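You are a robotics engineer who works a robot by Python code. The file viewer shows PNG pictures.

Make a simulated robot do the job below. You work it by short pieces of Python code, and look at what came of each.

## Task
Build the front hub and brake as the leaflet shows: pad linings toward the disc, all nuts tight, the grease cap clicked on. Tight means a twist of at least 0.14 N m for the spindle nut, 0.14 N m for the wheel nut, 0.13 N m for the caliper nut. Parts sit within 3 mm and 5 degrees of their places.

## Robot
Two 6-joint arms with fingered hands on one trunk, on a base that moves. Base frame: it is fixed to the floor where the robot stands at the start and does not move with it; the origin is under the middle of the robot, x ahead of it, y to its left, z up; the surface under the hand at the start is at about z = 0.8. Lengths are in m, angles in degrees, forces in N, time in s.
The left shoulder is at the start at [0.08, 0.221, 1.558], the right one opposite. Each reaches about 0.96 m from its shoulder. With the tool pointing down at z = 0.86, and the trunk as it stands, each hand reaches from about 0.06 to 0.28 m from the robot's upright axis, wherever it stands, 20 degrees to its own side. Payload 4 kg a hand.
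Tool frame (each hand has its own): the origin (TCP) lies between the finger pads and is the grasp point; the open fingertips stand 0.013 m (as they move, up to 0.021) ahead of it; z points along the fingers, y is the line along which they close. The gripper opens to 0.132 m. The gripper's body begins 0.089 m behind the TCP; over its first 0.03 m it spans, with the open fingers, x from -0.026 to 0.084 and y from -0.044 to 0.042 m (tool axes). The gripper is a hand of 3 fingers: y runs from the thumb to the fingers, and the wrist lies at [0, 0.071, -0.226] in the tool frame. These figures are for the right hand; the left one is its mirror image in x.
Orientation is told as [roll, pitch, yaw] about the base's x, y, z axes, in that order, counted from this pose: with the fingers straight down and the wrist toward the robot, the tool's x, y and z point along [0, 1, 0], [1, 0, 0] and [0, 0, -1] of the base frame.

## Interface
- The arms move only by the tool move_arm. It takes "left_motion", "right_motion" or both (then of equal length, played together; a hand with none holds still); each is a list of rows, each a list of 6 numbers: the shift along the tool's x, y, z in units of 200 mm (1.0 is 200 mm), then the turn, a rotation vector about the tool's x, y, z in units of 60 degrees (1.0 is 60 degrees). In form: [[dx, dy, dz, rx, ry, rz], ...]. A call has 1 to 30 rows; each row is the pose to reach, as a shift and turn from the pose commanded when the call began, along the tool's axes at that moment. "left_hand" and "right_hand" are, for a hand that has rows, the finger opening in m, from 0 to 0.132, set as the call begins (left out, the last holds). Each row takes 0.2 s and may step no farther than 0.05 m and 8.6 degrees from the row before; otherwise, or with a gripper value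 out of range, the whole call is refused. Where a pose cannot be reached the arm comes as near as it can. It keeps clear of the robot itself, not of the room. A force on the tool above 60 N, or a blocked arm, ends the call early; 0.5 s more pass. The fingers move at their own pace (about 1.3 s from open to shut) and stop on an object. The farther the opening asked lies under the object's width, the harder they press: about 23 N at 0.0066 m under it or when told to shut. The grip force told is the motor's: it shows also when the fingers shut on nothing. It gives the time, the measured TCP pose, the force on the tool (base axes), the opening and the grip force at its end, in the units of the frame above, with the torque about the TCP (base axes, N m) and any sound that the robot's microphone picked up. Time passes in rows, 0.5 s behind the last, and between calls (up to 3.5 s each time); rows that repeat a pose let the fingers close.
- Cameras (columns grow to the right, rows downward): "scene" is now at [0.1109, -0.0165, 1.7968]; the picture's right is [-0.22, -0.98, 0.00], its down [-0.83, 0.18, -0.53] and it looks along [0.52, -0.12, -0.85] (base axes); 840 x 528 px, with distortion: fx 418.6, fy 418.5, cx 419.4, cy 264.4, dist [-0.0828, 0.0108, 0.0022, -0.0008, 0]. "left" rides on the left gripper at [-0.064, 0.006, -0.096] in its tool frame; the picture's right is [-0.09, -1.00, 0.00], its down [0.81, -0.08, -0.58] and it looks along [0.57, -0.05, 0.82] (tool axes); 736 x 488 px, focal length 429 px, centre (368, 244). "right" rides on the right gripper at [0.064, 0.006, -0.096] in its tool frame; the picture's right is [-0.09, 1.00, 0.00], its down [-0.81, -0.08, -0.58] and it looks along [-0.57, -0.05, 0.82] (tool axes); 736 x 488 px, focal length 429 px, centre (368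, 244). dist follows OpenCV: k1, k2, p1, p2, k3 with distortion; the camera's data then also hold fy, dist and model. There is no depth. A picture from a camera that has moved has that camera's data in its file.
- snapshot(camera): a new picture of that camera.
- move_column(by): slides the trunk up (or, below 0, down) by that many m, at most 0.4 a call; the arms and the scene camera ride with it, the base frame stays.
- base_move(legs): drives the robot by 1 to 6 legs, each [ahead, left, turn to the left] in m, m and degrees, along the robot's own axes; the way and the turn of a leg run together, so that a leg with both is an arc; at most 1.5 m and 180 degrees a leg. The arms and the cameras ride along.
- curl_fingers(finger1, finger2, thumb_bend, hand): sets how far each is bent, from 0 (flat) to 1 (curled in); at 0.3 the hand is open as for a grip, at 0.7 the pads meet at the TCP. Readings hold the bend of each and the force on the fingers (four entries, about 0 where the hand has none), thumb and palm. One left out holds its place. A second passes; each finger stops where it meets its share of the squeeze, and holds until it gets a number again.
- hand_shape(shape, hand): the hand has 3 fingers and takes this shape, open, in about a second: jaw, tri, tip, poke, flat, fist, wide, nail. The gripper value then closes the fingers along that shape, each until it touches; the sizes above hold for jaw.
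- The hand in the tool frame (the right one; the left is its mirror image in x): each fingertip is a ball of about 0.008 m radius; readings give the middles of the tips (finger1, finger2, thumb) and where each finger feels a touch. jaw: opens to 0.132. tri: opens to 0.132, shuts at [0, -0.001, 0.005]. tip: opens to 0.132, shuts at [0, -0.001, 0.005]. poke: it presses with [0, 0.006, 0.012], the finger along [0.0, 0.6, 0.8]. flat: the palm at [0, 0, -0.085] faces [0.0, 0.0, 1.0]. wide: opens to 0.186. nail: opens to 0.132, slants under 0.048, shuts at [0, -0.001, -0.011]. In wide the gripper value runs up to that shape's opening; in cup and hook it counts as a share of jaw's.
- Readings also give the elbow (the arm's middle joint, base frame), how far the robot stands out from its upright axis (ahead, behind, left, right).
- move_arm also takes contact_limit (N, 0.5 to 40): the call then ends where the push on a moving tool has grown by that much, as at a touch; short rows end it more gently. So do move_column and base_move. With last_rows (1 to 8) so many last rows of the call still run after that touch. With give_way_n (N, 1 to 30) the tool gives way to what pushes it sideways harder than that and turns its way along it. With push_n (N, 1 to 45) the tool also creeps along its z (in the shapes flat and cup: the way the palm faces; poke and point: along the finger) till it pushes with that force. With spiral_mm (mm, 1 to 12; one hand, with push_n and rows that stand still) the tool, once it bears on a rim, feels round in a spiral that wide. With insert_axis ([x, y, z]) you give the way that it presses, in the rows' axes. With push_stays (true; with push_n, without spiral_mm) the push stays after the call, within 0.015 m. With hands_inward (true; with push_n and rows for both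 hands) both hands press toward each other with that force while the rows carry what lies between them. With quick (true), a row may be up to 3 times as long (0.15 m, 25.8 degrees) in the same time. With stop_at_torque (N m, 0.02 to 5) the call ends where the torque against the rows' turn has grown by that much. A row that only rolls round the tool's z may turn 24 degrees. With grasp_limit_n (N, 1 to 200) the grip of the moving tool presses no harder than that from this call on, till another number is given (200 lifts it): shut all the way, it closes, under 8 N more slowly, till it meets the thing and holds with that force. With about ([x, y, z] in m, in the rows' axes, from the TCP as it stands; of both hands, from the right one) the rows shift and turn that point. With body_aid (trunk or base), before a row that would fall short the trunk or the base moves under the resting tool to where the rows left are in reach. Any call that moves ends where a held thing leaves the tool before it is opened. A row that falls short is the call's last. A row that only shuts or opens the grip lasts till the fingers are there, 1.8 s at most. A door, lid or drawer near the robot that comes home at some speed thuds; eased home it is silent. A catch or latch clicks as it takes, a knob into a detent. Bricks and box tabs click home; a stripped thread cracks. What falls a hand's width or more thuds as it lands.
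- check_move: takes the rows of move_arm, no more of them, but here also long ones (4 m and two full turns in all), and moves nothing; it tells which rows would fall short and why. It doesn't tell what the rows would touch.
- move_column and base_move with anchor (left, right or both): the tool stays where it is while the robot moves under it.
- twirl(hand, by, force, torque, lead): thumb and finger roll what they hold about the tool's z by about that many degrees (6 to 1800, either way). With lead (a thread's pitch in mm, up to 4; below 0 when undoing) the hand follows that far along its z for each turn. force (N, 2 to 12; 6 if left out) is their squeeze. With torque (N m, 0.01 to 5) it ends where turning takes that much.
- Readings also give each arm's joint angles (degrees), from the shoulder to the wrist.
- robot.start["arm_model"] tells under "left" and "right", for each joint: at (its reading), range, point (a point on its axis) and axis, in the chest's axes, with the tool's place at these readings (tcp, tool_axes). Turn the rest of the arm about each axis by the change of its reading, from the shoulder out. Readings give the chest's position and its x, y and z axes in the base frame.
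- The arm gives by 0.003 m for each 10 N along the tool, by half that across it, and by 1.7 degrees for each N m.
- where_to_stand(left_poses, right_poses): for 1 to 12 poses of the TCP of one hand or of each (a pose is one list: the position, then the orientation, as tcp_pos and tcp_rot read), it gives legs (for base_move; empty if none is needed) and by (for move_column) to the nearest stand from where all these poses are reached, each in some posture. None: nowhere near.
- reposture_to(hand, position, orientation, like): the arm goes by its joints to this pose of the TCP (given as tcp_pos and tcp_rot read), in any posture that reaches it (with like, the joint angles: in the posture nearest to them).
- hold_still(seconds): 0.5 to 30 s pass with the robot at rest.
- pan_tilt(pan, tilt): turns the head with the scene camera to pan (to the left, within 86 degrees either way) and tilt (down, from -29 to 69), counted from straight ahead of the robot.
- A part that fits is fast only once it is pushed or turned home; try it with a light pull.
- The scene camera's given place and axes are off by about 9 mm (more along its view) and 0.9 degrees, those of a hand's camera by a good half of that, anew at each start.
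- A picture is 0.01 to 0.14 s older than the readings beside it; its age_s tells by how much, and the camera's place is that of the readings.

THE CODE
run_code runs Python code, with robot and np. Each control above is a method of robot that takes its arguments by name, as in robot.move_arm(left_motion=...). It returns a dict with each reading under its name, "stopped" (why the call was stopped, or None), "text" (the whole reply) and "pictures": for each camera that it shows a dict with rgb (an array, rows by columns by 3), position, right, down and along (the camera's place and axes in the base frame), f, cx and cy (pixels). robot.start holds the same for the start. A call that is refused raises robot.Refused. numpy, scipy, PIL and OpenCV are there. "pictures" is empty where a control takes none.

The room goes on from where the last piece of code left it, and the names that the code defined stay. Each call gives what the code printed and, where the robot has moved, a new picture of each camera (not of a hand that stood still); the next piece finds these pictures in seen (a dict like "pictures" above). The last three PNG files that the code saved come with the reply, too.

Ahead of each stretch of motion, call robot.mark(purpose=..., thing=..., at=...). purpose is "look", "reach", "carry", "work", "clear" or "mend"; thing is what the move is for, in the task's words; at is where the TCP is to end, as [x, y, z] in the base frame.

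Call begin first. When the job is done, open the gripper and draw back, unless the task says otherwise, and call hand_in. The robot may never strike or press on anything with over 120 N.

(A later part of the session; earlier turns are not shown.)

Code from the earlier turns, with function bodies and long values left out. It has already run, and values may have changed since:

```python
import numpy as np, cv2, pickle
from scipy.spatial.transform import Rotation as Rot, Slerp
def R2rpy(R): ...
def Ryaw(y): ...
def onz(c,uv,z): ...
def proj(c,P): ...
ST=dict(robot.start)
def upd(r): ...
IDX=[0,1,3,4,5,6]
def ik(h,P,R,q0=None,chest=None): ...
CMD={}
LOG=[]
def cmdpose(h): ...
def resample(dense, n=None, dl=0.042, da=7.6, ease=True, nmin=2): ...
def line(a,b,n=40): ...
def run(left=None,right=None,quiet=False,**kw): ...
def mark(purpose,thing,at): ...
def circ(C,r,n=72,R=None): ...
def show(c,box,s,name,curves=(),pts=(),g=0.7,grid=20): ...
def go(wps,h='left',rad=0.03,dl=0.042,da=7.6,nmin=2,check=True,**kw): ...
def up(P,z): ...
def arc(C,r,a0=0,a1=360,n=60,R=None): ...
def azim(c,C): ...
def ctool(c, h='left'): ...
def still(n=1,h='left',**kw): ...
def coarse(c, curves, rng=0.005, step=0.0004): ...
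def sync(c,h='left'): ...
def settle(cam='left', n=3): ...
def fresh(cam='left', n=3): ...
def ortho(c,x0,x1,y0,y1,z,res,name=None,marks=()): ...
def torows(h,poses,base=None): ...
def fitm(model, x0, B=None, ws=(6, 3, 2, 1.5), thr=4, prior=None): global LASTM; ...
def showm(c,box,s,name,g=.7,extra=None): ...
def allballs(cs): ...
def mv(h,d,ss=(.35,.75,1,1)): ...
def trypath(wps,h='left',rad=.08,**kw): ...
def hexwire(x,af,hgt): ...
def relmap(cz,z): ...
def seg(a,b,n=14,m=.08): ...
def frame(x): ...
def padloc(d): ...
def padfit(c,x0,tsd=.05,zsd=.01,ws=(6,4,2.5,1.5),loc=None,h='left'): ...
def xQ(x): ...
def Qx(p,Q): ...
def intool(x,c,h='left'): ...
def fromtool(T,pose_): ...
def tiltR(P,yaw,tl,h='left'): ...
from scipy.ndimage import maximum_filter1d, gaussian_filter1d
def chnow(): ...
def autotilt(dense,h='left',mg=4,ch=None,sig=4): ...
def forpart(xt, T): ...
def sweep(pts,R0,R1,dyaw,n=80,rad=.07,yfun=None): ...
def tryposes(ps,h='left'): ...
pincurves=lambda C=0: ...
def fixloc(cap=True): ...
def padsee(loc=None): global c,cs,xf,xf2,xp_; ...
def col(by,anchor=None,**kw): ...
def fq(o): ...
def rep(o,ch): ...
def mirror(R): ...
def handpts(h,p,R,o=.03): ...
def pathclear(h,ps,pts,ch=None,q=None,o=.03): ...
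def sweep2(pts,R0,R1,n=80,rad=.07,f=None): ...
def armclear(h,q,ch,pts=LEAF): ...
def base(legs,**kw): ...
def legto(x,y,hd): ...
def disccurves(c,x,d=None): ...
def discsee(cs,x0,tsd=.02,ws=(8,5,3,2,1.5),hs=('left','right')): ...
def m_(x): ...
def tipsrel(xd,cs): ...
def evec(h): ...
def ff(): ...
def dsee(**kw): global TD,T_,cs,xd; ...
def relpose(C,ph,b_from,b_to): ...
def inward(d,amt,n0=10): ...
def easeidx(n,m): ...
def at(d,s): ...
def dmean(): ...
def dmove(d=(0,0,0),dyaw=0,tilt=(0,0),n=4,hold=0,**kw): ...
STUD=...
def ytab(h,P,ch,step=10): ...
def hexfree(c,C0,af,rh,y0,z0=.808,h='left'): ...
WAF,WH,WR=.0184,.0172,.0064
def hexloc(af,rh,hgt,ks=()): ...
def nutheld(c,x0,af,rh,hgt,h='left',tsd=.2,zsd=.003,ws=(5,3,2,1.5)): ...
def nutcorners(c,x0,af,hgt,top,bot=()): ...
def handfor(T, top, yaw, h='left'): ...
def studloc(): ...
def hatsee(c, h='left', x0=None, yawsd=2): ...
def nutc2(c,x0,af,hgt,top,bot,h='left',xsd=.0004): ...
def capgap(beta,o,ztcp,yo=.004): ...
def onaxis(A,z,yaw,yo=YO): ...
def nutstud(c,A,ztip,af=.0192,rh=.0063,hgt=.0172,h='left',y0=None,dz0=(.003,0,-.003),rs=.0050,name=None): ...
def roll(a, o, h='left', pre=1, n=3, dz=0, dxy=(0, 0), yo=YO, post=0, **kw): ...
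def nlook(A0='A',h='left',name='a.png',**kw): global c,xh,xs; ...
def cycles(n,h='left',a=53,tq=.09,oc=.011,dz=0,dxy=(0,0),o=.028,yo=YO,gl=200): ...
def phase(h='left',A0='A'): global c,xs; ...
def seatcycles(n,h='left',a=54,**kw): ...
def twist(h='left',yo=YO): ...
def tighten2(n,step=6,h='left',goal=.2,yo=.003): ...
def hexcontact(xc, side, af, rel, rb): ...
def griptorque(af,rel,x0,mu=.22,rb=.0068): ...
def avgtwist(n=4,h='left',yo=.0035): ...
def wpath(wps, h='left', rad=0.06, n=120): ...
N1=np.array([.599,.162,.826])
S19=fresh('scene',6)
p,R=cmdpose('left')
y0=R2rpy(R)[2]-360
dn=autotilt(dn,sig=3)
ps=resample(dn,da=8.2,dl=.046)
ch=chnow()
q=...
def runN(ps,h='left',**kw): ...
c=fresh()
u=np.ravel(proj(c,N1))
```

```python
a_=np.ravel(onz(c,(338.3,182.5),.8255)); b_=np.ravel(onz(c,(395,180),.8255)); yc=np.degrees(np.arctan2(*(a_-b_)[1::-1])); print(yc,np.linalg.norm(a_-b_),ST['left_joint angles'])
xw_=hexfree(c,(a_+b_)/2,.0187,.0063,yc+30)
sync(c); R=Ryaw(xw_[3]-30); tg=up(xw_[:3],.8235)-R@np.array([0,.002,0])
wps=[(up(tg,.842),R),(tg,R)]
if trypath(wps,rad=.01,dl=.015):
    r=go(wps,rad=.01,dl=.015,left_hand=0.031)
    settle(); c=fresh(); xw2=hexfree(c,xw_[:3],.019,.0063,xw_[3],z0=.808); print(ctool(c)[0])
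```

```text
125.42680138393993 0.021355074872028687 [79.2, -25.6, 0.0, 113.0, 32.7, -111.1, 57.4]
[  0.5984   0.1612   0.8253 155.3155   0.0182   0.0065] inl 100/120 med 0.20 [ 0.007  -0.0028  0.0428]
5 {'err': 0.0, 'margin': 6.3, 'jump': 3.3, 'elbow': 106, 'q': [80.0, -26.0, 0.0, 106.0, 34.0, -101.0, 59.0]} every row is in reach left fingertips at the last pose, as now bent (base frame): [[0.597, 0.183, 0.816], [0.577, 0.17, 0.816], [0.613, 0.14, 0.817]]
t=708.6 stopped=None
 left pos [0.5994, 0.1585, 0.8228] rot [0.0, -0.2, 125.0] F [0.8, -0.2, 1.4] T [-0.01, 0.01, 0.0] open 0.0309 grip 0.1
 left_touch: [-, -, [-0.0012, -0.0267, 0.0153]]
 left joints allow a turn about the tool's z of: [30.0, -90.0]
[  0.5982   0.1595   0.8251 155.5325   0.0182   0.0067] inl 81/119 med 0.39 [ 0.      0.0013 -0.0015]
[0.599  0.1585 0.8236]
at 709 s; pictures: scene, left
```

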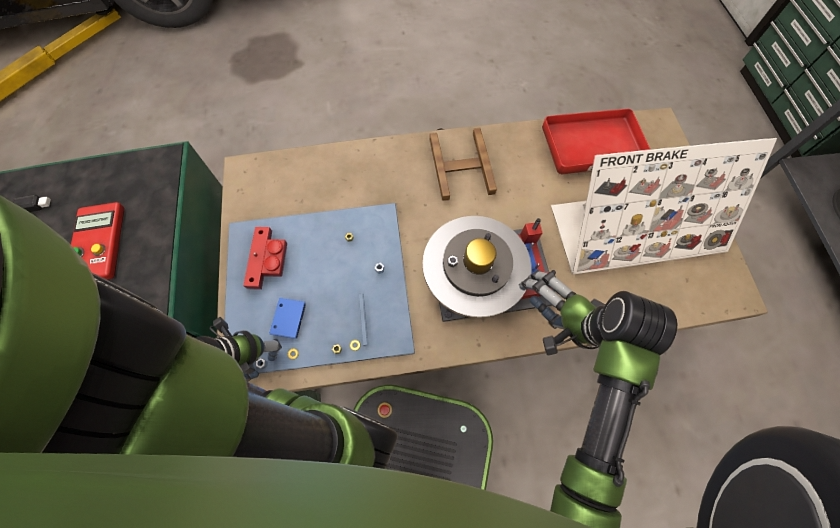

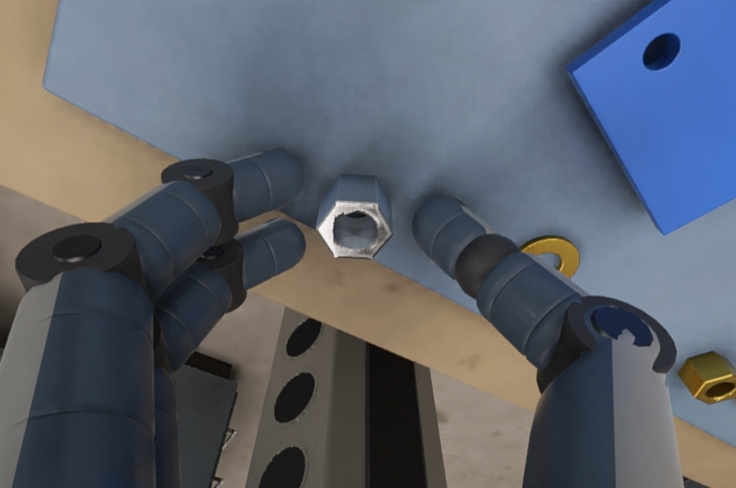

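```python
sync(c); p,R=cmdpose('left')
r=run(left=[(p+[0,0,.0005],R)]*3,left_hand=0.013); print(ST['left_finger forces'],ST['left_fingertips'])
mark('carry','wheel nut',up(STUD['B'],.916))
r=run(left=mv('left',[0,0,.025],(.15,.5,.85,1))); print(ST['left_finger forces'],ST['left_fingertips'])
settle(); c=fresh(); p,R=ctool(c)
x0=np.r_[p+R@np.array([0,.003,-.0015]),0,0,xw2[3]]
xn=nutheld(c,x0,.0188,WR,.0171,zsd=.0003); showm(c,(280,140,440,300),6,'a.png')
```

```text
t=710.8 stopped=None
 left pos [0.5997, 0.1595, 0.8218] rot [0.0, -0.3, 125.0] F [0.7, 0.0, 2.3] T [0.01, 0.01, -0.01] open 0.0165 grip 12.4
 left_mean force: [-0.14, 0.1, 1.13]
 left_touch: [[-0.0106, 0.0097, 0.0072], [0.0077, 0.0091, 0.0045], [-0.0005, -0.0085, 0.0025]]
 right_mean force: [0.1, -0.13, -0.01]
 left joints allow a turn about the tool's z of: [30.0, -90.0]
[5.0, 3.2, 0.0, 0.0, 6.2, 0.0] [[-0.012, 0.0149, 0.005], [0.0125, 0.0139, 0.0042], [-0.0002, -0.0158, 0.003]]
t=712.1 stopped=None
 left pos [0.5995, 0.1595, 0.8468] rot [0.1, -0.2, 124.9] F [-0.6, 0.0, 0.6] T [0.03, -0.01, 0.0] open 0.0157 grip 10.8
 left_touch: [[-0.0093, 0.0099, 0.0032], [0.0084, 0.0073, 0.004], [-0.0003, -0.008, 0.0032]]
 left joints allow a turn about the tool's z of: [20.0, -80.0]
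[5.1, 4.5, 0.1, 0.0, 8.8, 0.0] [[-0.012, 0.0149, 0.005], [0.0121, 0.0132, 0.0033], [-0.0005, -0.0138, 0.0028]]
nut [0.5973 0.1612 0.8479] [-1.7714 -1.6998] 157.7 inl 78/107 med 0.39 top in tool [ 0.0006  0.0035 -0.0014] lean x,y [0.4 2.7] yaw rel -27.2
at 712 s; pictures: scene, left, a.png
```

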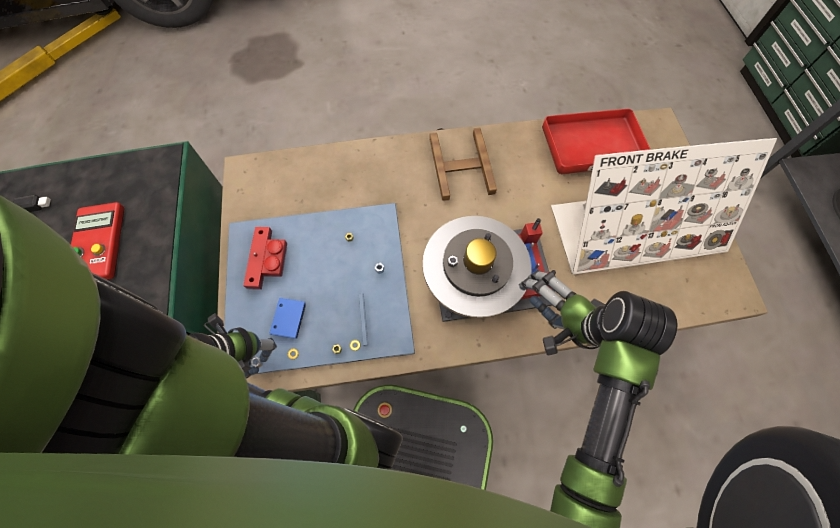

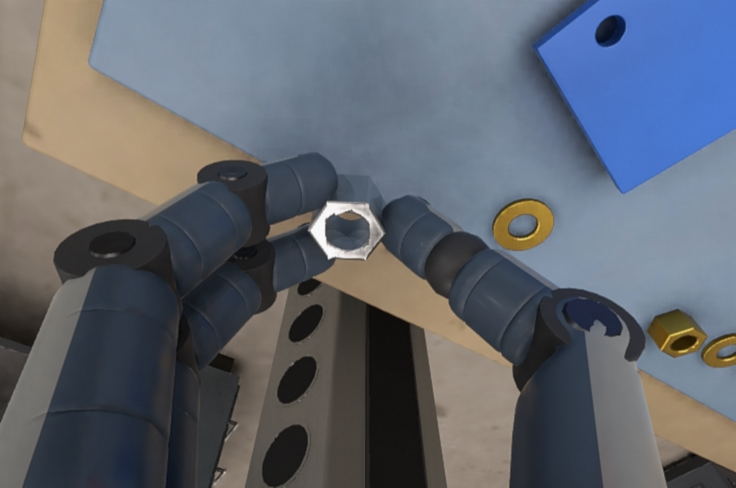

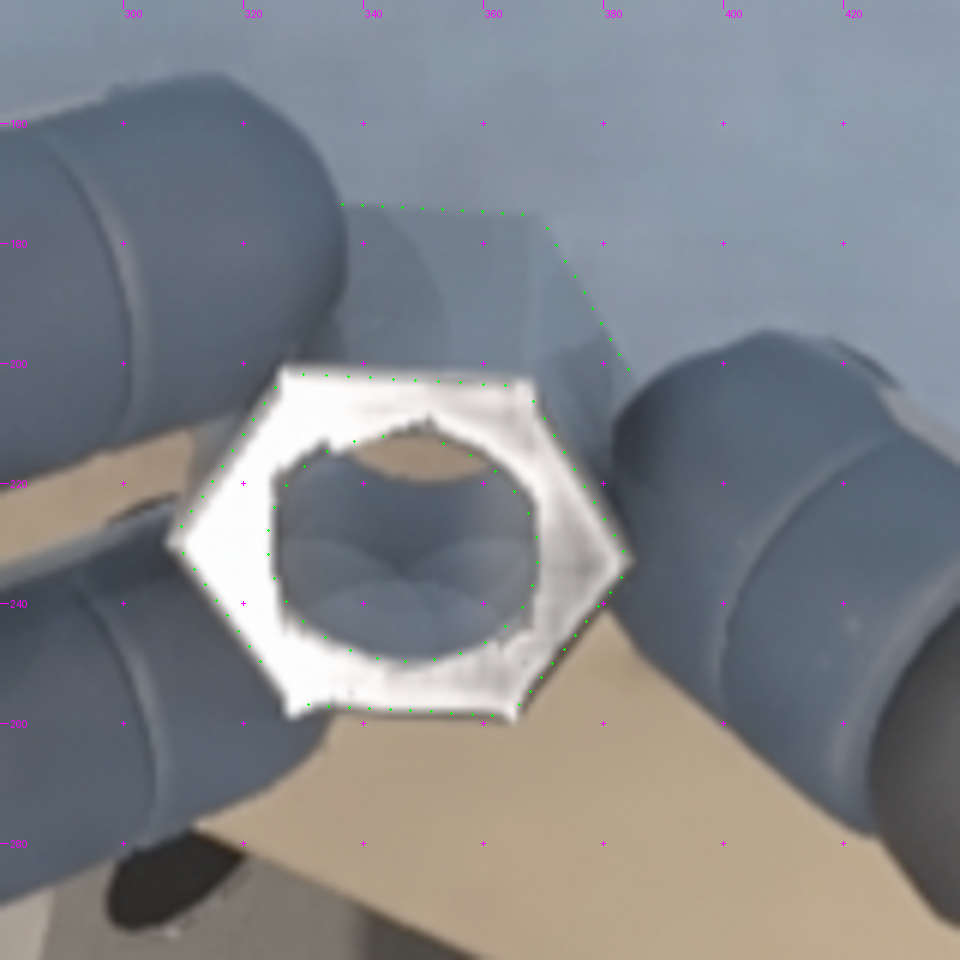

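```python
TN=intool(xn,c); sync(c); p,R=cmdpose('left')
HUB2=np.array([.8045,-.3098,.892]); STUD={k:HUB2+.056*np.array([np.cos(np.radians(a)),np.sin(np.radians(a)),0]) for k,a in(('A',97.85),('B',-22.15),('C',-142.15))}
pe,Re=handfor(TN,up(STUD['B'],.9135+.0171+.009),78)
dn=wpath([(p,125),((.63,.19,.875),120),((.76,.135,.895),105),((.86,-.04,.92),92),((.88,-.23,.962),80),(up(pe,.962)+[.005,.0,0],78),(pe,78)],rad=.04)
E=Rot.from_matrix(Ryaw(78).T@Re).as_rotvec(); dn=[(p_,R_@Rot.from_rotvec(E*i/(len(dn)-1)).as_matrix()) for i,(p_,R_) in enumerate(dn)]
dn=autotilt(dn,sig=3); ps=resample(dn,dl=.038)
if tryposes(ps): r=runN(ps)
def studsee(c,A0,xh,h='left'):
    Bb=allballs({h:c}); A=STUD[A0]-HUB2+xh[:3]; az=azim(c,A)
    xs,q=fitm(lambda x:[(c,arc([x[0],x[1],xh[2]],x[2],az-80,az+80,30))],[*A[:2],.0067],Bb,ws=(5,3,2),prior=[.01,.01,.0003]); print('hole',xs,q,'from hat',A); return xs
settle(); c=fresh(); xn=nutheld(c,fromtool(TN,ctool(c)),.0188,WR,.0171,zsd=.0003); xh=hatsee(c); xs=studsee(c,'B',xh); print('bottom',frame(xn)([0,0,-.0171]))
show(c,(290,120,430,280),6,'b.png',[circ(STUD['B']-HUB2+xh[:3],.0058)]+hexwire(xn,.0188,.0171)[:2],g=.6)
```

```text
tilt max 0, short by 0.0
20 {'err': np.float64(0.0), 'margin': np.float64(6.6), 'jump': np.float64(8.6), 'elbow': 79, 'q': array([-25.,  19.,   0.,  79.,  34., -81., 116.])} every row is in reach left fingertips at the last pose, as now bent (base frame): [[0.872, -0.321, 0.936], [0.848, -0.318, 0.937], [0.854, -0.347, 0.937]]
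t=713.5 stopped=stopped in row 5 (left hand): the held thing left the tool; the commanded pose is now the measured one
 left pos [0.6846, 0.1661, 0.8838] rot [0.3, -0.4, 113.9] F [-0.6, -0.1, -0.1] T [-0.04, -0.02, 0.0] open 0.0127 grip 0.1
 left joints allow a turn about the tool's z of: [10.0, -50.0]
 stopped in row 5 (left hand): the held thing left the tool; the commanded pose is now the measured one
stopped in row 5 (left hand): the held thing left the tool; the commanded pose is now the measured one
nut [0.6824 0.169  0.8855] [-10.8231   4.1882] 139.9 inl 10/18 med 0.38 top in tool [ 0.0007  0.0037 -0.0014] lean x,y [-7.9  8.5] yaw rel 26.1
hat [ 0.8045 -0.3098  0.892 ] inl 0/0 med nan
hole [ 0.8564 -0.3309  0.0067] inl 0/0 med nan from hat [ 0.8564 -0.3309  0.892 ]
bottom [0.6812 0.1658 0.8688]
at 714 s; pictures: scene, left, b.png
```

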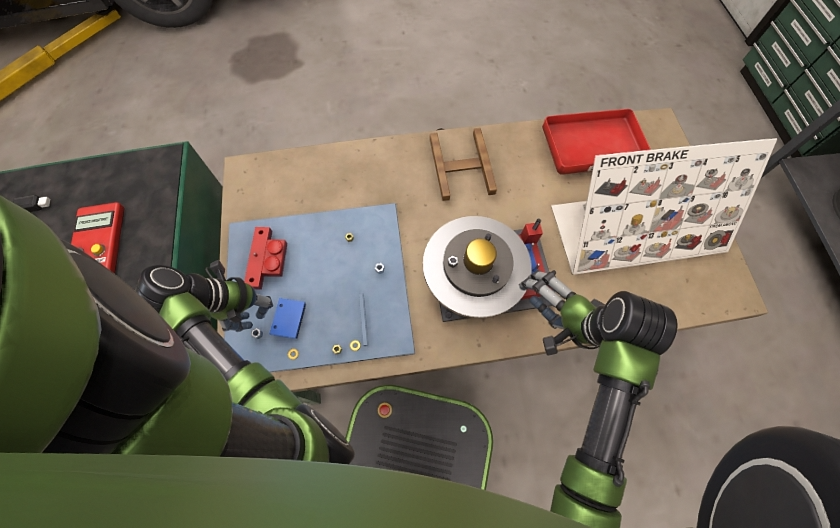

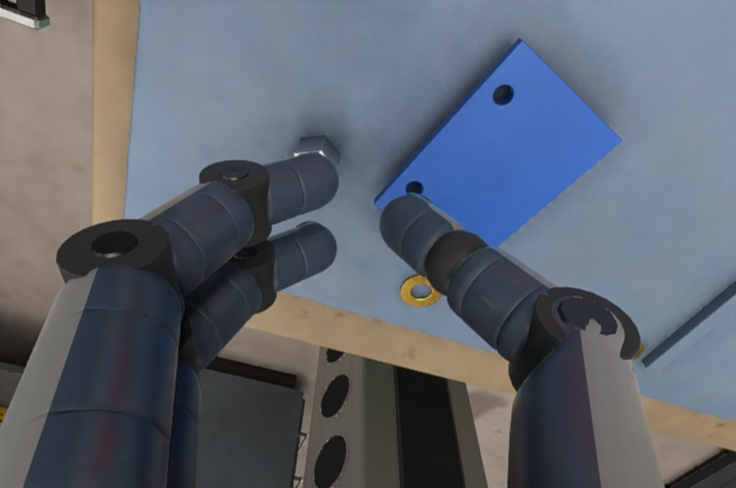

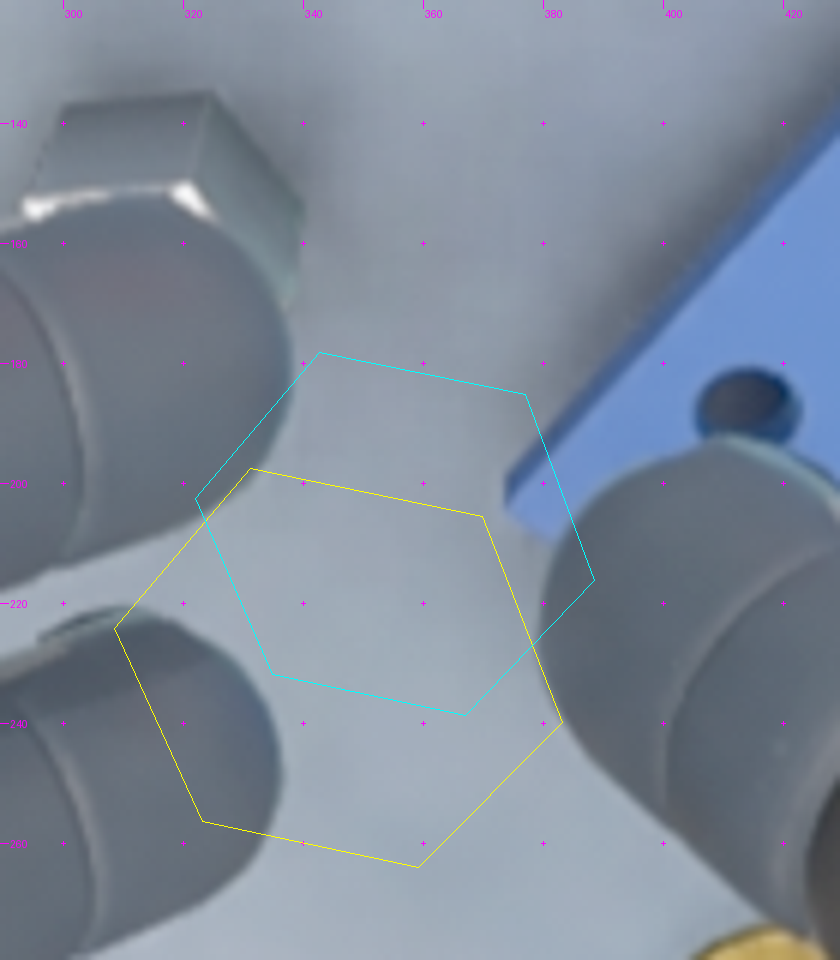

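```python
print(LOG[-1].get('heard'))
S20=fresh('scene',6); ortho(S20,.6,.78,.08,.26,.8255,.00025,'a.png')
a_=np.ravel(onz(c,(300,137),.808)); b_=np.ravel(onz(c,(325,134.7),.808)); d_=np.ravel(onz(c,(340,154),.808)); print(a_,b_,d_,np.linalg.norm(a_-b_),np.linalg.norm(b_-d_))
Cn=a_+d_-b_; print(Cn,np.degrees(np.arctan2(*((a_+b_)/2-Cn)[1::-1])))
for l in LOG:
    if l['left_shape']=='nail': print(l['time'],l['left_tcp_pos'],l['left_opening'],l['left_grip_force'],l['left_fingertips'],l.get('left_touch'),l['left_force'])
```

```text
None
[0.6688 0.1882 0.808 ] [0.6749 0.1791 0.808 ] [0.6701 0.1694 0.808 ] 0.010969963964253397 0.010845417651148567
[0.6639 0.1785 0.808 ] 33.00705047090206
117.0 [0.7873, -0.3852, 0.9635] 0.132 0.0 [[-0.0119, 0.0719, 0.0065], [0.0121, 0.072, 0.0064], [0.0003, -0.0742, 0.0056]] None [-0.7, 0.1, 0.6]
120.0 [0.6978, 0.0005, 0.8427] 0.0624 0.1 [[-0.0122, 0.0389, -0.0008], [0.0117, 0.0392, -0.0005], [0.0004, -0.0395, -0.0021]] None [0.3, 0.3, -0.1]
121.1 [0.7019, 0.0001, 0.8198] 0.0624 0.1 [[-0.0122, 0.0389, -0.0008], [0.0117, 0.0392, -0.0005], [0.0004, -0.0395, -0.0021]] None [0.8, 0.6, 0.1]
122.2 [0.7007, -0.0018, 0.8167] 0.0624 0.0 [[-0.0122, 0.0389, -0.0008], [0.0117, 0.0392, -0.0005], [0.0004, -0.0395, -0.0021]] [None, None, [0.0013, -0.0433, 0.0081]] [0.1, 0.1, 1.6]
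126.6 [0.7026, 0.0006, 0.8137] 0.0038 5.9 [[-0.012, 0.0011, -0.012], [0.0118, 0.0013, -0.0121], [-0.0006, -0.014, -0.0151]] [None, None, [-0.0002, -0.012, -0.0047]] [-0.3, -0.4, 3.6]
127.6 [0.701, -0.0029, 0.8272] 0.0001 0.1 [[-0.0122, 0.004, -0.0111], [0.0123, 0.0044, -0.0109], [0.0, -0.0119, -0.0107]] None [-0.1, 0.3, 0.7]
128.6 [0.6956, 0.0073, 0.8515] 0.0001 5.7 [[-0.0127, 0.0031, -0.0118], [0.0113, 0.0027, -0.012], [0.0, -0.0051, -0.0125]] None [0.6, 1.2, -0.1]
263.7 [0.8035, -0.3086, 0.963] 0.1318 0.1 [[-0.0115, 0.0719, 0.0061], [0.0123, 0.0721, 0.0057], [-0.0003, -0.0736, 0.0053]] None [-0.3, -1.0, -0.5]
269.0 [0.6404, 0.2306, 0.8454] 0.045 0.1 [[-0.0124, 0.0309, -0.01], [0.0121, 0.0311, -0.0097], [0.0001, -0.032, -0.0125]] None [0.2, -0.2, 0.0]
270.1 [0.634, 0.226, 0.8086] 0.045 0.1 [[-0.0124, 0.0309, -0.01], [0.0121, 0.0311, -0.0097], [0.0001, -0.032, -0.0125]] None [-0.2, -0.2, -0.5]
272.0 [0.6335, 0.2264, 0.8064] 0.0458 0.0 [[-0.0121, 0.0305, -0.0104], [0.0121, 0.0304, -0.0106], [0.0001, -0.032, -0.0125]] [[-0.0127, 0.0271, -0.0018], [0.0108, 0.0263, -0.0018], [-0.0009, -0.0319, -0.0017]] [0.6, -0.7, 3.2]
273.7 [0.6336, 0.2262, 0.8068] 0.0247 5.2 [[-0.0118, 0.0193, -0.0111], [0.0124, 0.0205, -0.0108], [0.0009, -0.0221, -0.0134]] [[-0.0069, 0.0139, -0.003], [0.007, 0.0158, -0.0035], [-0.001, -0.0191, -0.0053]] [-0.1, 0.6, 3.3]
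275.0 [0.6327, 0.2271, 0.8292] 0.0239 5.4 [[-0.0118, 0.0193, -0.0111], [0.0124, 0.0192, -0.0104], [0.0009, -0.0221, -0.0134]] [[-0.0075, 0.0141, -0.0033], [0.0071, 0.0153, -0.0032], [-0.0018, -0.0205, -0.0019]] [-0.8, 0.2, 0.2]
281.1 [0.7991, -0.3109, 0.9367] 0.0233 5.1 [[-0.0124, 0.0194, -0.0109], [0.0128, 0.0201, -0.0098], [0.0, -0.02, -0.0125]] [[-0.0079, 0.0142, -0.0035], [0.0069, 0.0139, -0.0013], [-0.0021, -0.0191, -0.0033]] [0.3, 1.0, 0.3]
282.4 [0.8026, -0.3091, 0.935] 0.0234 4.9 [[-0.0124, 0.0194, -0.0109], [0.0128, 0.0201, -0.0098], [0.0, -0.02, -0.0125]] [[-0.0065, 0.0141, -0.0033], [0.007, 0.0147, -0.0026], [-0.0009, -0.0195, -0.0027]] [0.5, 0.0, -0.3]
284.3 [0.802, -0.3101, 0.9114] 0.0234 4.9 [[-0.0124, 0.0194, -0.0109], [0.0128, 0.0201, -0.0098], [0.0, -0.02, -0.0125]] [[-0.0065, 0.0141, -0.0033], [0.0075, 0.0146, -0.0026], [-0.0006, -0.0189, -0.0035]] [-0.2, 0.7, 2.7]
286.1 [0.8023, -0.308, 0.9608] 0.0403 0.0 [[-0.0122, 0.0284, -0.01], [0.0119, 0.0281, -0.0114], [0.0002, -0.0293, -0.0118]] None [-0.4, 0.4, 0.4]
at 714 s; pictures: a.png
```

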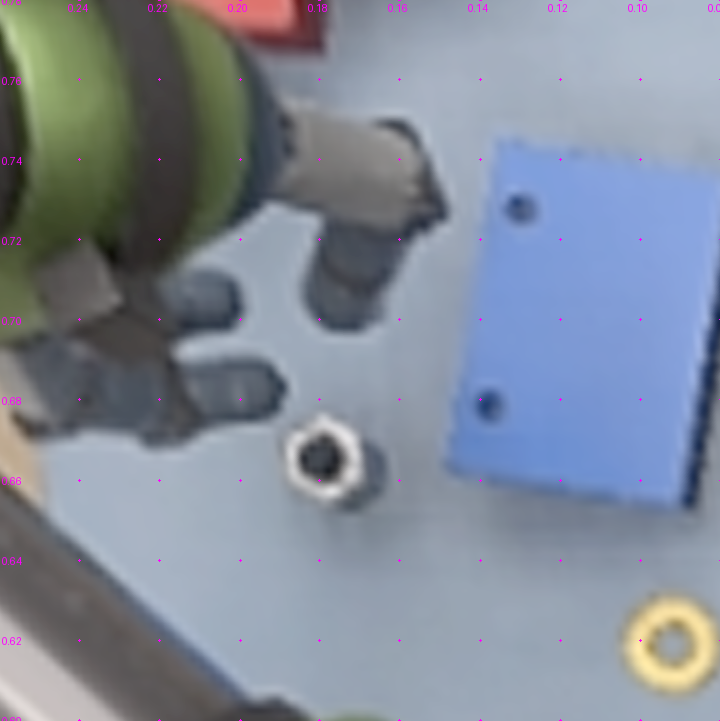

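```python
N1=np.array([.6642,.1787,.8255]); CMD['left']=None; p,R=cmdpose('left'); ch=chnow()
for yaw in(125,135,145,153):
    for z in(.823,.807):
        ps=line((p,R),(up(N1,.87),Ryaw(yaw)),5)[1:]+[(up(N1,z),Ryaw(yaw))]
        t=robot.check_move(left_motion=torows('left',ps))['text']; q,e,m=ik('left',up(N1,z),Ryaw(yaw),ST['left_joint angles'],ch); print(yaw,z,np.round(q[IDX]),t[:150].replace('\n',' '))
old=[k for k in globals() if isinstance(globals()[k],dict) and 'rgb' in globals()[k]]; print(old)
```

```text
125 0.823 [ 68. -19. 101.  37. -96.  70.] every row is in reach left fingertips at the last pose, as now bent (base frame): [[0.666, 0.198, 0.817], [0.646, 0.184, 0.817], [0.672, 0.168, 0.818]
125 0.807 [ 68. -18.  98.  37. -94.  68.] every row is in reach left fingertips at the last pose, as now bent (base frame): [[0.666, 0.198, 0.801], [0.646, 0.184, 0.801], [0.672, 0.168, 0.802]
135 0.823 [ 69. -21. 102.  39. -90.  77.] every row is in reach left fingertips at the last pose, as now bent (base frame): [[0.662, 0.198, 0.817], [0.645, 0.181, 0.817], [0.674, 0.169, 0.818]
135 0.807 [ 69. -20.  99.  39. -88.  75.] every row is in reach left fingertips at the last pose, as now bent (base frame): [[0.662, 0.198, 0.801], [0.645, 0.181, 0.801], [0.674, 0.169, 0.802]
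145 0.823 [ 69. -23. 103.  40. -83.  84.] every row is in reach left fingertips at the last pose, as now bent (base frame): [[0.659, 0.198, 0.817], [0.645, 0.178, 0.817], [0.676, 0.171, 0.818]
145 0.807 [ 69. -22. 100.  40. -81.  82.] every row is in reach left fingertips at the last pose, as now bent (base frame): [[0.659, 0.198, 0.801], [0.646, 0.178, 0.801], [0.676, 0.171, 0.802]
153 0.823 [ 69. -24. 104.  41. -77.  90.] every row is in reach left fingertips at the last pose, as now bent (base frame): [[0.657, 0.197, 0.817], [0.646, 0.176, 0.817], [0.677, 0.173, 0.818]
153 0.807 [ 69. -23. 101.  41. -76.  88.] every row is in reach left fingertips at the last pose, as now bent (base frame): [[0.657, 0.197, 0.801], [0.646, 0.176, 0.801], [0.677, 0.173, 0.802]
['S0', 'L0', 'Rr0', 's', 'c', 'R1', 'S1', 'S2', 'R2', 'S3', 'L3', 'R3', '_r', 'c3', 'LB', 'S4', 'LG', 'H1', 'RH', 'S5', 'H2', 'S6', '_', 'H3', 'S7', 'H4', 'H5', 'H6', 'S8', 'H7', 'S9', 'H8', 'K1', 'K2', 'K3', 'HA', 'SM', 'HS', 'HB', 'HH', 'r2', 'r3', 'chub0', 'cg', 'rc', 'Sc', 'cL1', 'cR1', 'S10', 'cL2', 'cR2', 'S11', 'S12', 'cRref', 'S13', 'cr', 'crr', 'S14', 'S15', 'S16', 'S17', 'cl', 'S18', 'S19', 'S20']
at 714 s; pictures: scene
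```

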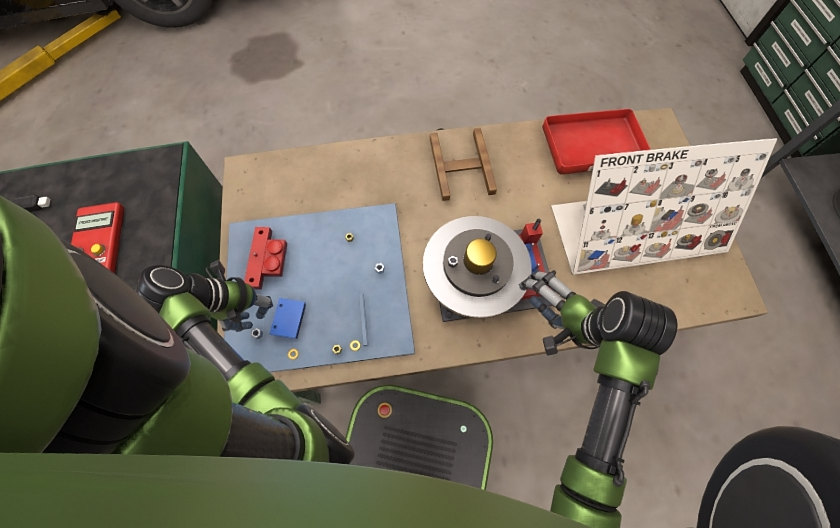

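```python
def shape(s,h='left'):
    r=robot.hand_shape(shape=s,hand=h); upd(r); LOG.append(r); return r
mark('mend','wheel nut',up(N1,.807))
shape('nail')
R1_=Ryaw(153); wps=[(up(N1,.845)-R1_@np.array([0,.002,0]),R1_)]
r=go(wps,left_hand=0.031)
settle(); c=fresh(); xw_=hexfree(c,N1,.0185,.0064,153); print(ST['left_fingertips'])
```

```text
t=716.4 stopped=None
 left pos [0.6682, 0.1777, 0.8455] rot [-0.1, 0.2, 153.2] F [0.4, 0.9, 0.9] T [-0.01, 0.0, -0.02] open 0.0307 grip 0.0
 left joints allow a turn about the tool's z of: [60.0, -30.0]
[  0.6649   0.1789   0.8247 154.5803   0.0185   0.0065] inl 93/110 med 0.18 [-0.0002  0.0019  0.0217]
[[-0.0115, 0.0241, -0.0104], [0.0118, 0.0228, -0.0106], [0.0004, -0.0214, -0.0132]]
at 716 s; pictures: scene, left
```

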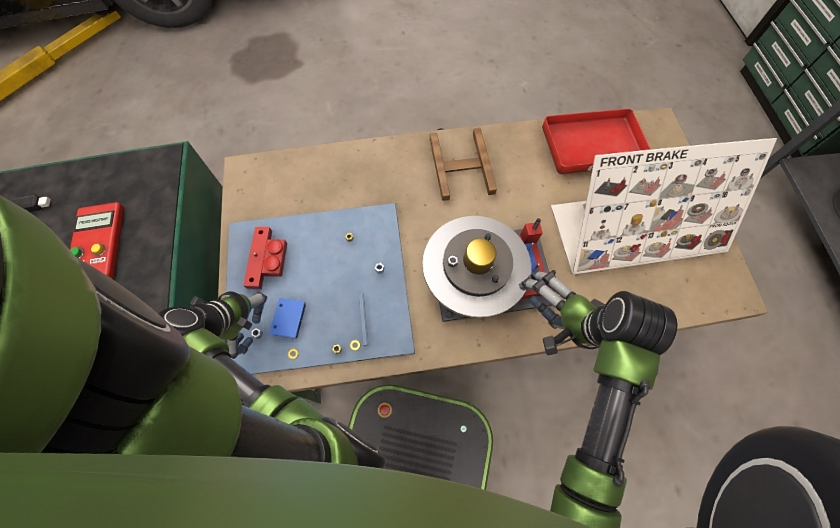

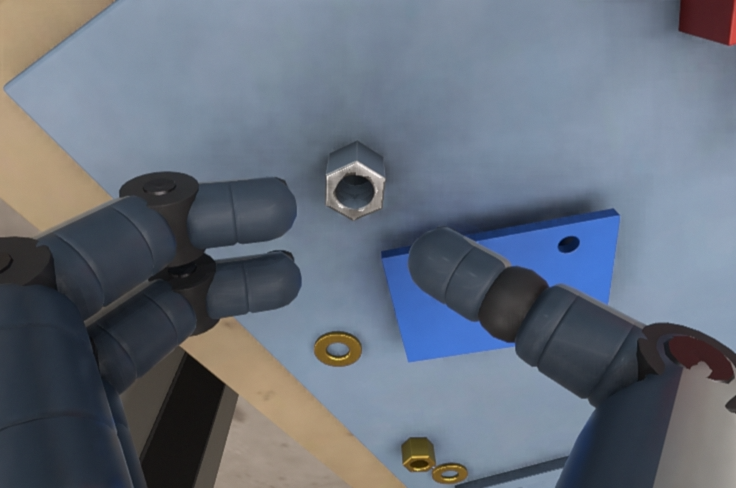

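```python
sync(c); R=Ryaw(xw_[3]); tg=up(xw_[:3],.811)-R@np.array([0,.002,0])
r=run(left=[(up(tg,z),R) for z in(.838,.826,.816,.811)])
r=still(3,push_n=3)
settle(); c=fresh(); print(ctool(c)[0],ST['left_fingertips']); CMD['left']=None
xw2=hexfree(c,xw_[:3],.0185,.0064,xw_[3])
```

```text
!! off from commanded left [-0.0004  0.0022 -0.0027] 0.33525998178890576
t=717.7 stopped=None
 left pos [0.6663, 0.1803, 0.8083] rot [0.2, -0.2, 154.4] F [0.4, 0.0, -0.1] T [0.02, -0.03, 0.01] open 0.0307 grip 0.0
 left joints allow a turn about the tool's z of: [70.0, -40.0]
t=718.8 stopped=None
 left pos [0.6665, 0.1798, 0.8066] rot [0.1, -0.2, 154.4] F [0.7, 0.2, 1.0] T [-0.02, 0.0, -0.02] open 0.0307 grip 0.1
 left_mean force: [-0.08, 0.0, -0.06]
 left_touch: [-, -, [-0.0004, -0.0235, -0.0007]]
 right_mean force: [-0.03, -0.4, -0.09]
 left joints allow a turn about the tool's z of: [70.0, -40.0]
[0.6674 0.1791 0.8075] [[-0.0115, 0.0241, -0.0104], [0.0118, 0.0228, -0.0106], [0.0007, -0.0237, -0.0121]]
[  0.666    0.1786   0.8247 154.2974   0.0189   0.0064] inl 83/110 med 0.27 [ 0.0011  0.0011 -0.0172]
at 719 s; pictures: scene, left
```

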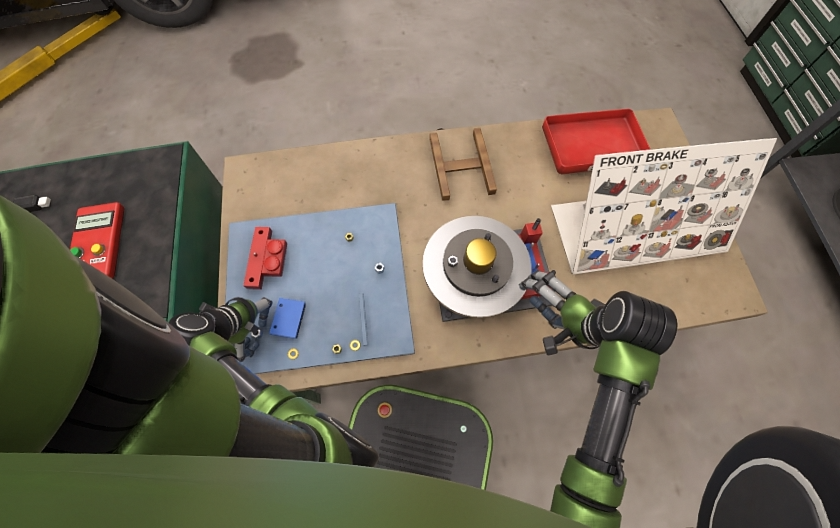

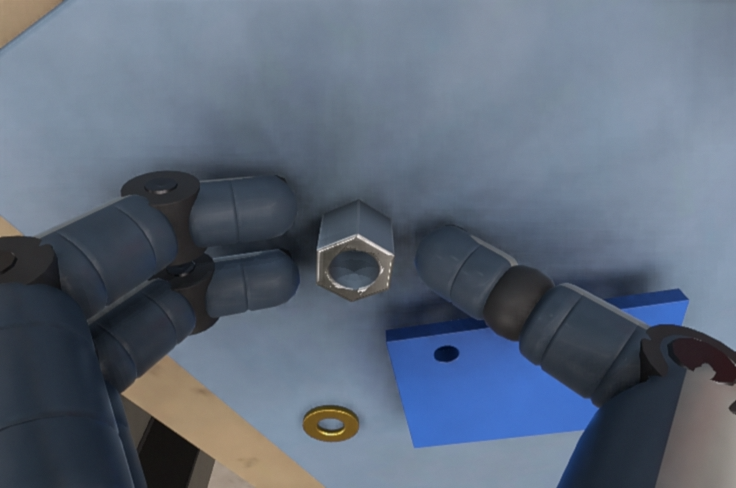

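```python
r=still(5,left_hand=0.0,grasp_limit_n=5,push_n=3); CMD['left']=None; print(ST['left_finger forces'],ST['left_fingertips'])
r=run(left=mv('left',[0,0,.028],(.25,.5,.75,1))); print(ST['left_finger forces'],ST['left_fingertips'])
settle(); c=fresh(); p,R=ctool(c)
x0=np.r_[p+R@np.array([0,.003,-.0178]),0,0,xw2[3]]
xn=nutheld(c,x0,.0188,WR,.0171,zsd=.0005,ws=(8,5,3,2,1.5)); showm(c,(270,170,440,330),6,'a.png')
```

```text
t=720.8 stopped=None
 left pos [0.6666, 0.1788, 0.8058] rot [0.1, -0.2, 154.4] F [1.1, 0.5, 3.0] T [0.03, -0.02, -0.01] open 0.0122 grip 4.8
 left_mean force: [0.21, 0.04, 1.66]
 left_touch: [[-0.0062, 0.0092, -0.0072], [0.0062, 0.0101, -0.0066], [-0.0001, -0.0079, -0.0104]]
 right_mean force: [-0.04, 0.2, -0.02]
 left joints allow a turn about the tool's z of: [80.0, -40.0]
[3.9, 3.9, 0.0, 0.0, 6.1, 0.0] [[-0.0124, 0.0145, -0.0115], [0.0121, 0.0141, -0.0103], [0.0006, -0.015, -0.0136]]
t=722.0 stopped=None
 left pos [0.6664, 0.1795, 0.8318] rot [0.1, -0.2, 154.4] F [-0.7, -0.7, 0.2] T [0.03, -0.03, -0.01] open 0.0122 grip 5.2
 left_touch: [[-0.0057, 0.0099, -0.007], [0.0061, 0.0095, -0.0074], [-0.0002, -0.0074, -0.0117]]
 left joints allow a turn about the tool's z of: [60.0, -30.0]
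[3.8, 3.5, 0.1, 0.1, 4.8, 0.1] [[-0.0124, 0.0145, -0.0115], [0.0121, 0.0141, -0.0103], [-0.0002, -0.0145, -0.0126]]
nut [0.6638 0.178  0.8533] [-2.4884 -1.3437] 153.0 inl 76/104 med 0.24 top in tool [ 0.0004  0.0026 -0.0191] lean x,y [-1.6  2.5] yaw rel -1.5
at 722 s; pictures: scene, left, a.png
```

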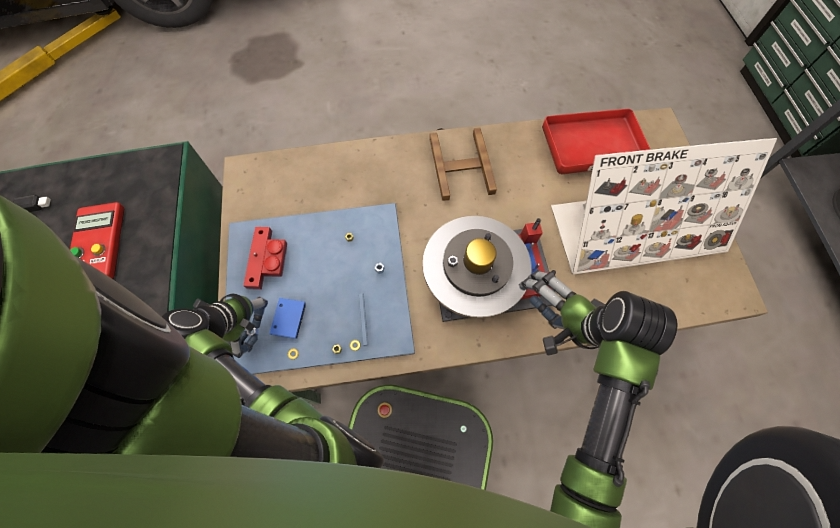

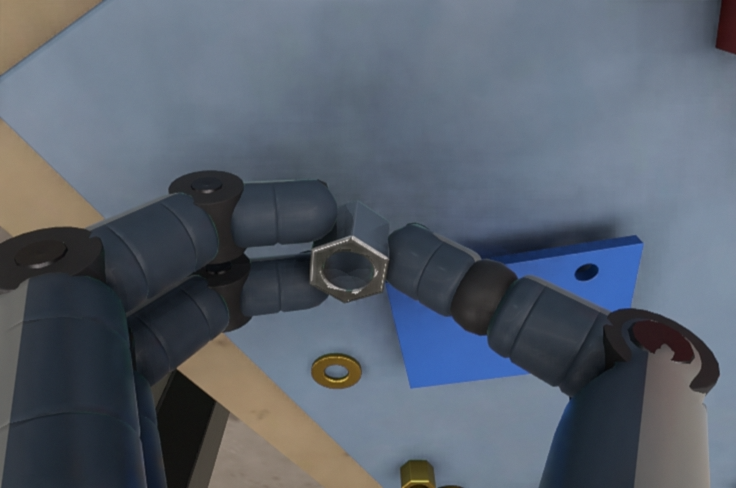

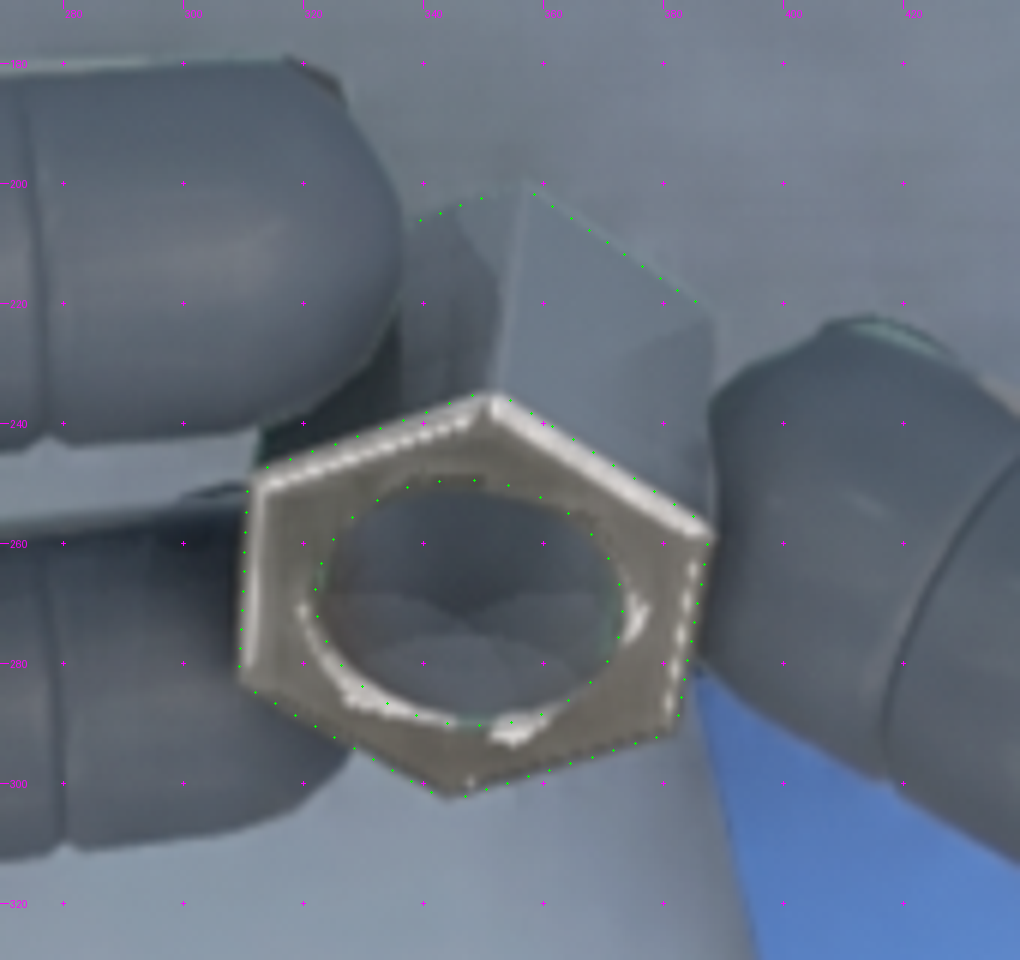

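```python
TN=intool(xn,c); sync(c); p,R=cmdpose('left')
pe,Re=handfor(TN,up(STUD['B'],.9135+.0171+.009),62); print(pe)
dn=wpath([(p,154.4),((.69,.18,.865),140),((.77,.125,.88),115),((.86,-.04,.90),92),((.885,-.22,.945),70),(up(pe,.948)+[.006,.0,0],62),(pe,62)],rad=.04)
E=Rot.from_matrix(Ryaw(62).T@Re).as_rotvec(); dn=[(p_,R_@Rot.from_rotvec(E*i/(len(dn)-1)).as_matrix()) for i,(p_,R_) in enumerate(dn)]
dn=autotilt(dn,sig=3); ps=resample(dn,dl=.032)
if tryposes(ps):
    mark('carry','wheel nut',up(pe,.90)); r=runN(ps)
    settle(); c=fresh(); xn=nutheld(c,fromtool(TN,ctool(c)),.0188,WR,.0171,zsd=.0003); xh=hatsee(c); xs=studsee(c,'B',xh); print('bottom',frame(xn)([0,0,-.0171]))
    show(c,(280,150,440,320),6,'b.png',[circ(STUD['B']-HUB2+xh[:3],.0058)]+hexwire(xn,.0188,.0171)[:2],g=.6)
```

```text
[ 0.8564 -0.3329  0.9205]
tilt max 0, short by 0.0
23 {'err': np.float64(0.0), 'margin': np.float64(20.8), 'jump': np.float64(6.1), 'elbow': 74, 'q': array([-25.,  20.,   0.,  74.,  37., -86.,  99.])} every row is in reach left fingertips at the last pose, as now bent (base frame): [[0.872, -0.324, 0.933], [0.851, -0.313, 0.932], [0.848, -0.344, 0.933]]
t=727.2 stopped=None
 left pos [0.8557, -0.331, 0.9191] rot [-1.5, -2.6, 62.2] F [0.2, -0.1, -0.1] T [-0.02, -0.02, 0.04] open 0.0115 grip 4.6
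 left_touch: [[-0.0079, 0.01, -0.0062], [0.0065, 0.009, -0.0069], [-0.0001, -0.0084, -0.0118]]
 left joints allow a turn about the tool's z of: [60.0, -60.0]
nut [ 0.8563 -0.3293  0.9387] [-1.8192 -1.681 ] 61.1 inl 86/106 med 0.23 top in tool [ 0.      0.0027 -0.0189] lean x,y [0.8 3.4] yaw rel -0.9
hat [ 0.8047 -0.3088  0.8916] inl 92/107 med 0.22
hole [ 0.8575 -0.3334  0.0049] inl 25/30 med 0.19 from hat [ 0.8566 -0.3299  0.8916]
bottom [ 0.8568 -0.3299  0.9216]
at 727 s; pictures: scene, left, b.png
```

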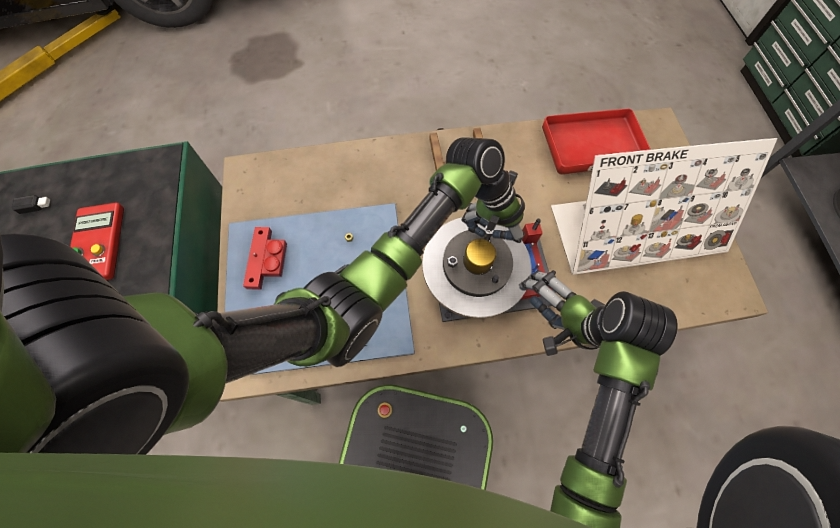

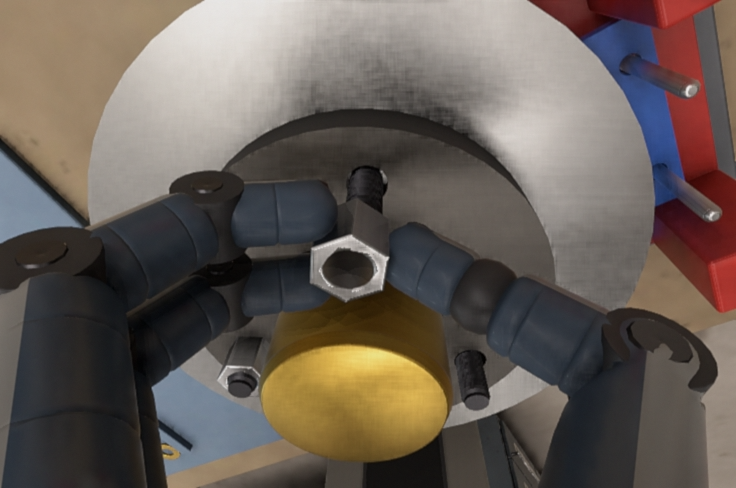

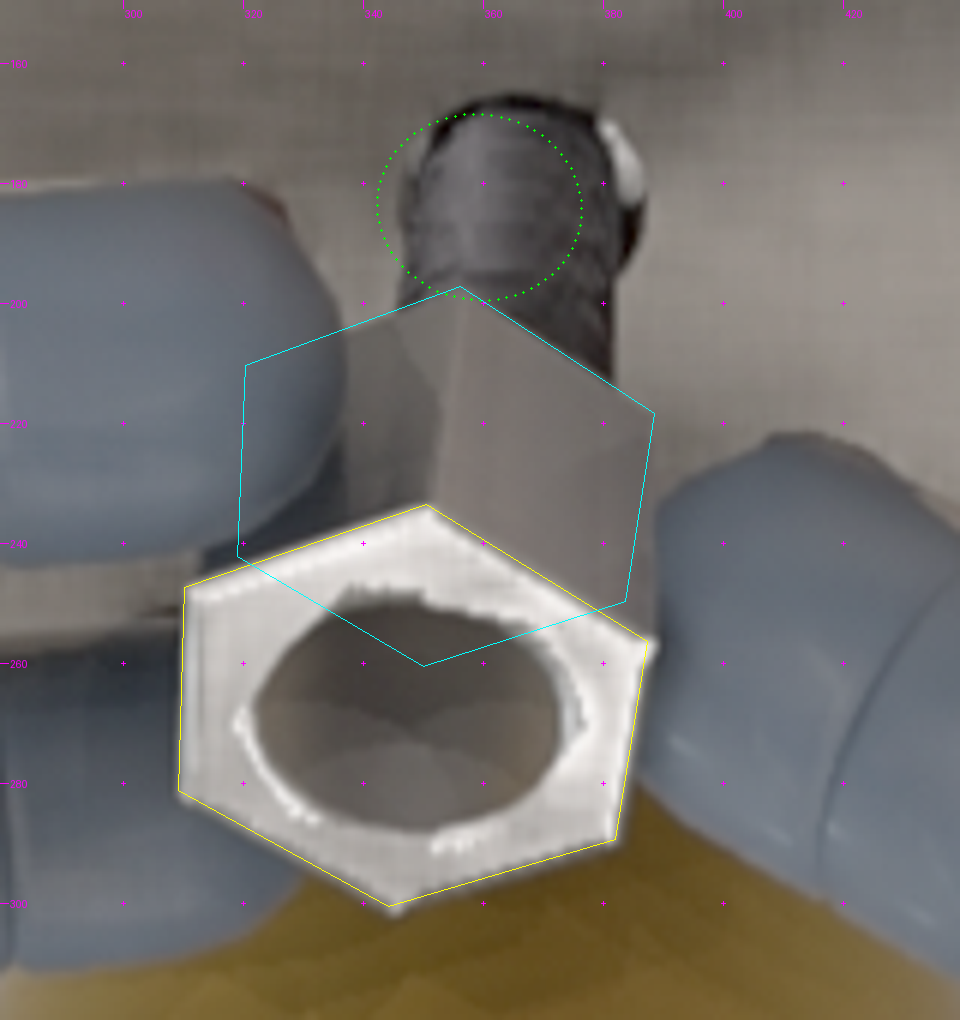

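```python
def cylsil(c,C,r,z0,z1,n=8):
    d=c['position'][:2]-C[:2]; D=np.linalg.norm(d); a=np.arctan2(d[1],d[0]); b=np.arccos(min(r/D,1)); o=[]
    for s_ in(-1,1): P=np.r_[C[:2]+r*np.array([np.cos(a+s_*b),np.sin(a+s_*b)]),0]; o.append(seg(up(P,z0),up(P,z1),n))
    return o
def studfit(c,A,z,z1=.012,r=.0058,h='left',rng=.003):
    Bb=allballs({h:c}).copy(); Bb[:,3]-=.002; az=azim(c,A)
    mod=lambda x:[(c,P) for P in cylsil(c,np.r_[x[:2],0],x[2],z+.003,z+z1)+[arc([x[0],x[1],z+.0005],x[2],az-55,az+55,14)]]
    x0=np.r_[A[:2],r]
    if rng: x0[:2]+=coarse(c,[P for _,P in mod(x0)],rng,.0003)[:2]
    x,q=fitm(mod,x0,Bb,ws=(3,2,1.5),prior=[.003,.003,.0003]); print('stud',x,q); return x,[P for _,P in mod(x)]
xs,cv=studfit(c,STUD['B']-HUB2+xh[:3]+[-.0005,-.0018,0],xh[2],z1=.009,rng=0); d_=xs[:2]-xh[:2]; print(np.hypot(*d_),np.degrees(np.arctan2(d_[1],d_[0])))
for nm,uv in(('C',(477,402)),('A',(241,390))):
    d_=np.ravel(onz(c,uv,xh[2]+.0215))[:2]-xh[:2]; print(nm,np.hypot(*d_),np.degrees(np.arctan2(d_[1],d_[0])))
show(c,(330,155,400,225),12,'a.png',cv,g=.6); show(c,(200,320,520,430),3.5,'b.png',g=.6)
```

```text
stud [ 0.8556 -0.332   0.0063] inl 19/30 med 0.39
0.055902716331061315 -24.520023271621866
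C 0.056040495825793867 -145.334756825709
A 0.05612773551791098 96.058171248051
at 727 s; pictures: a.png, b.png
```

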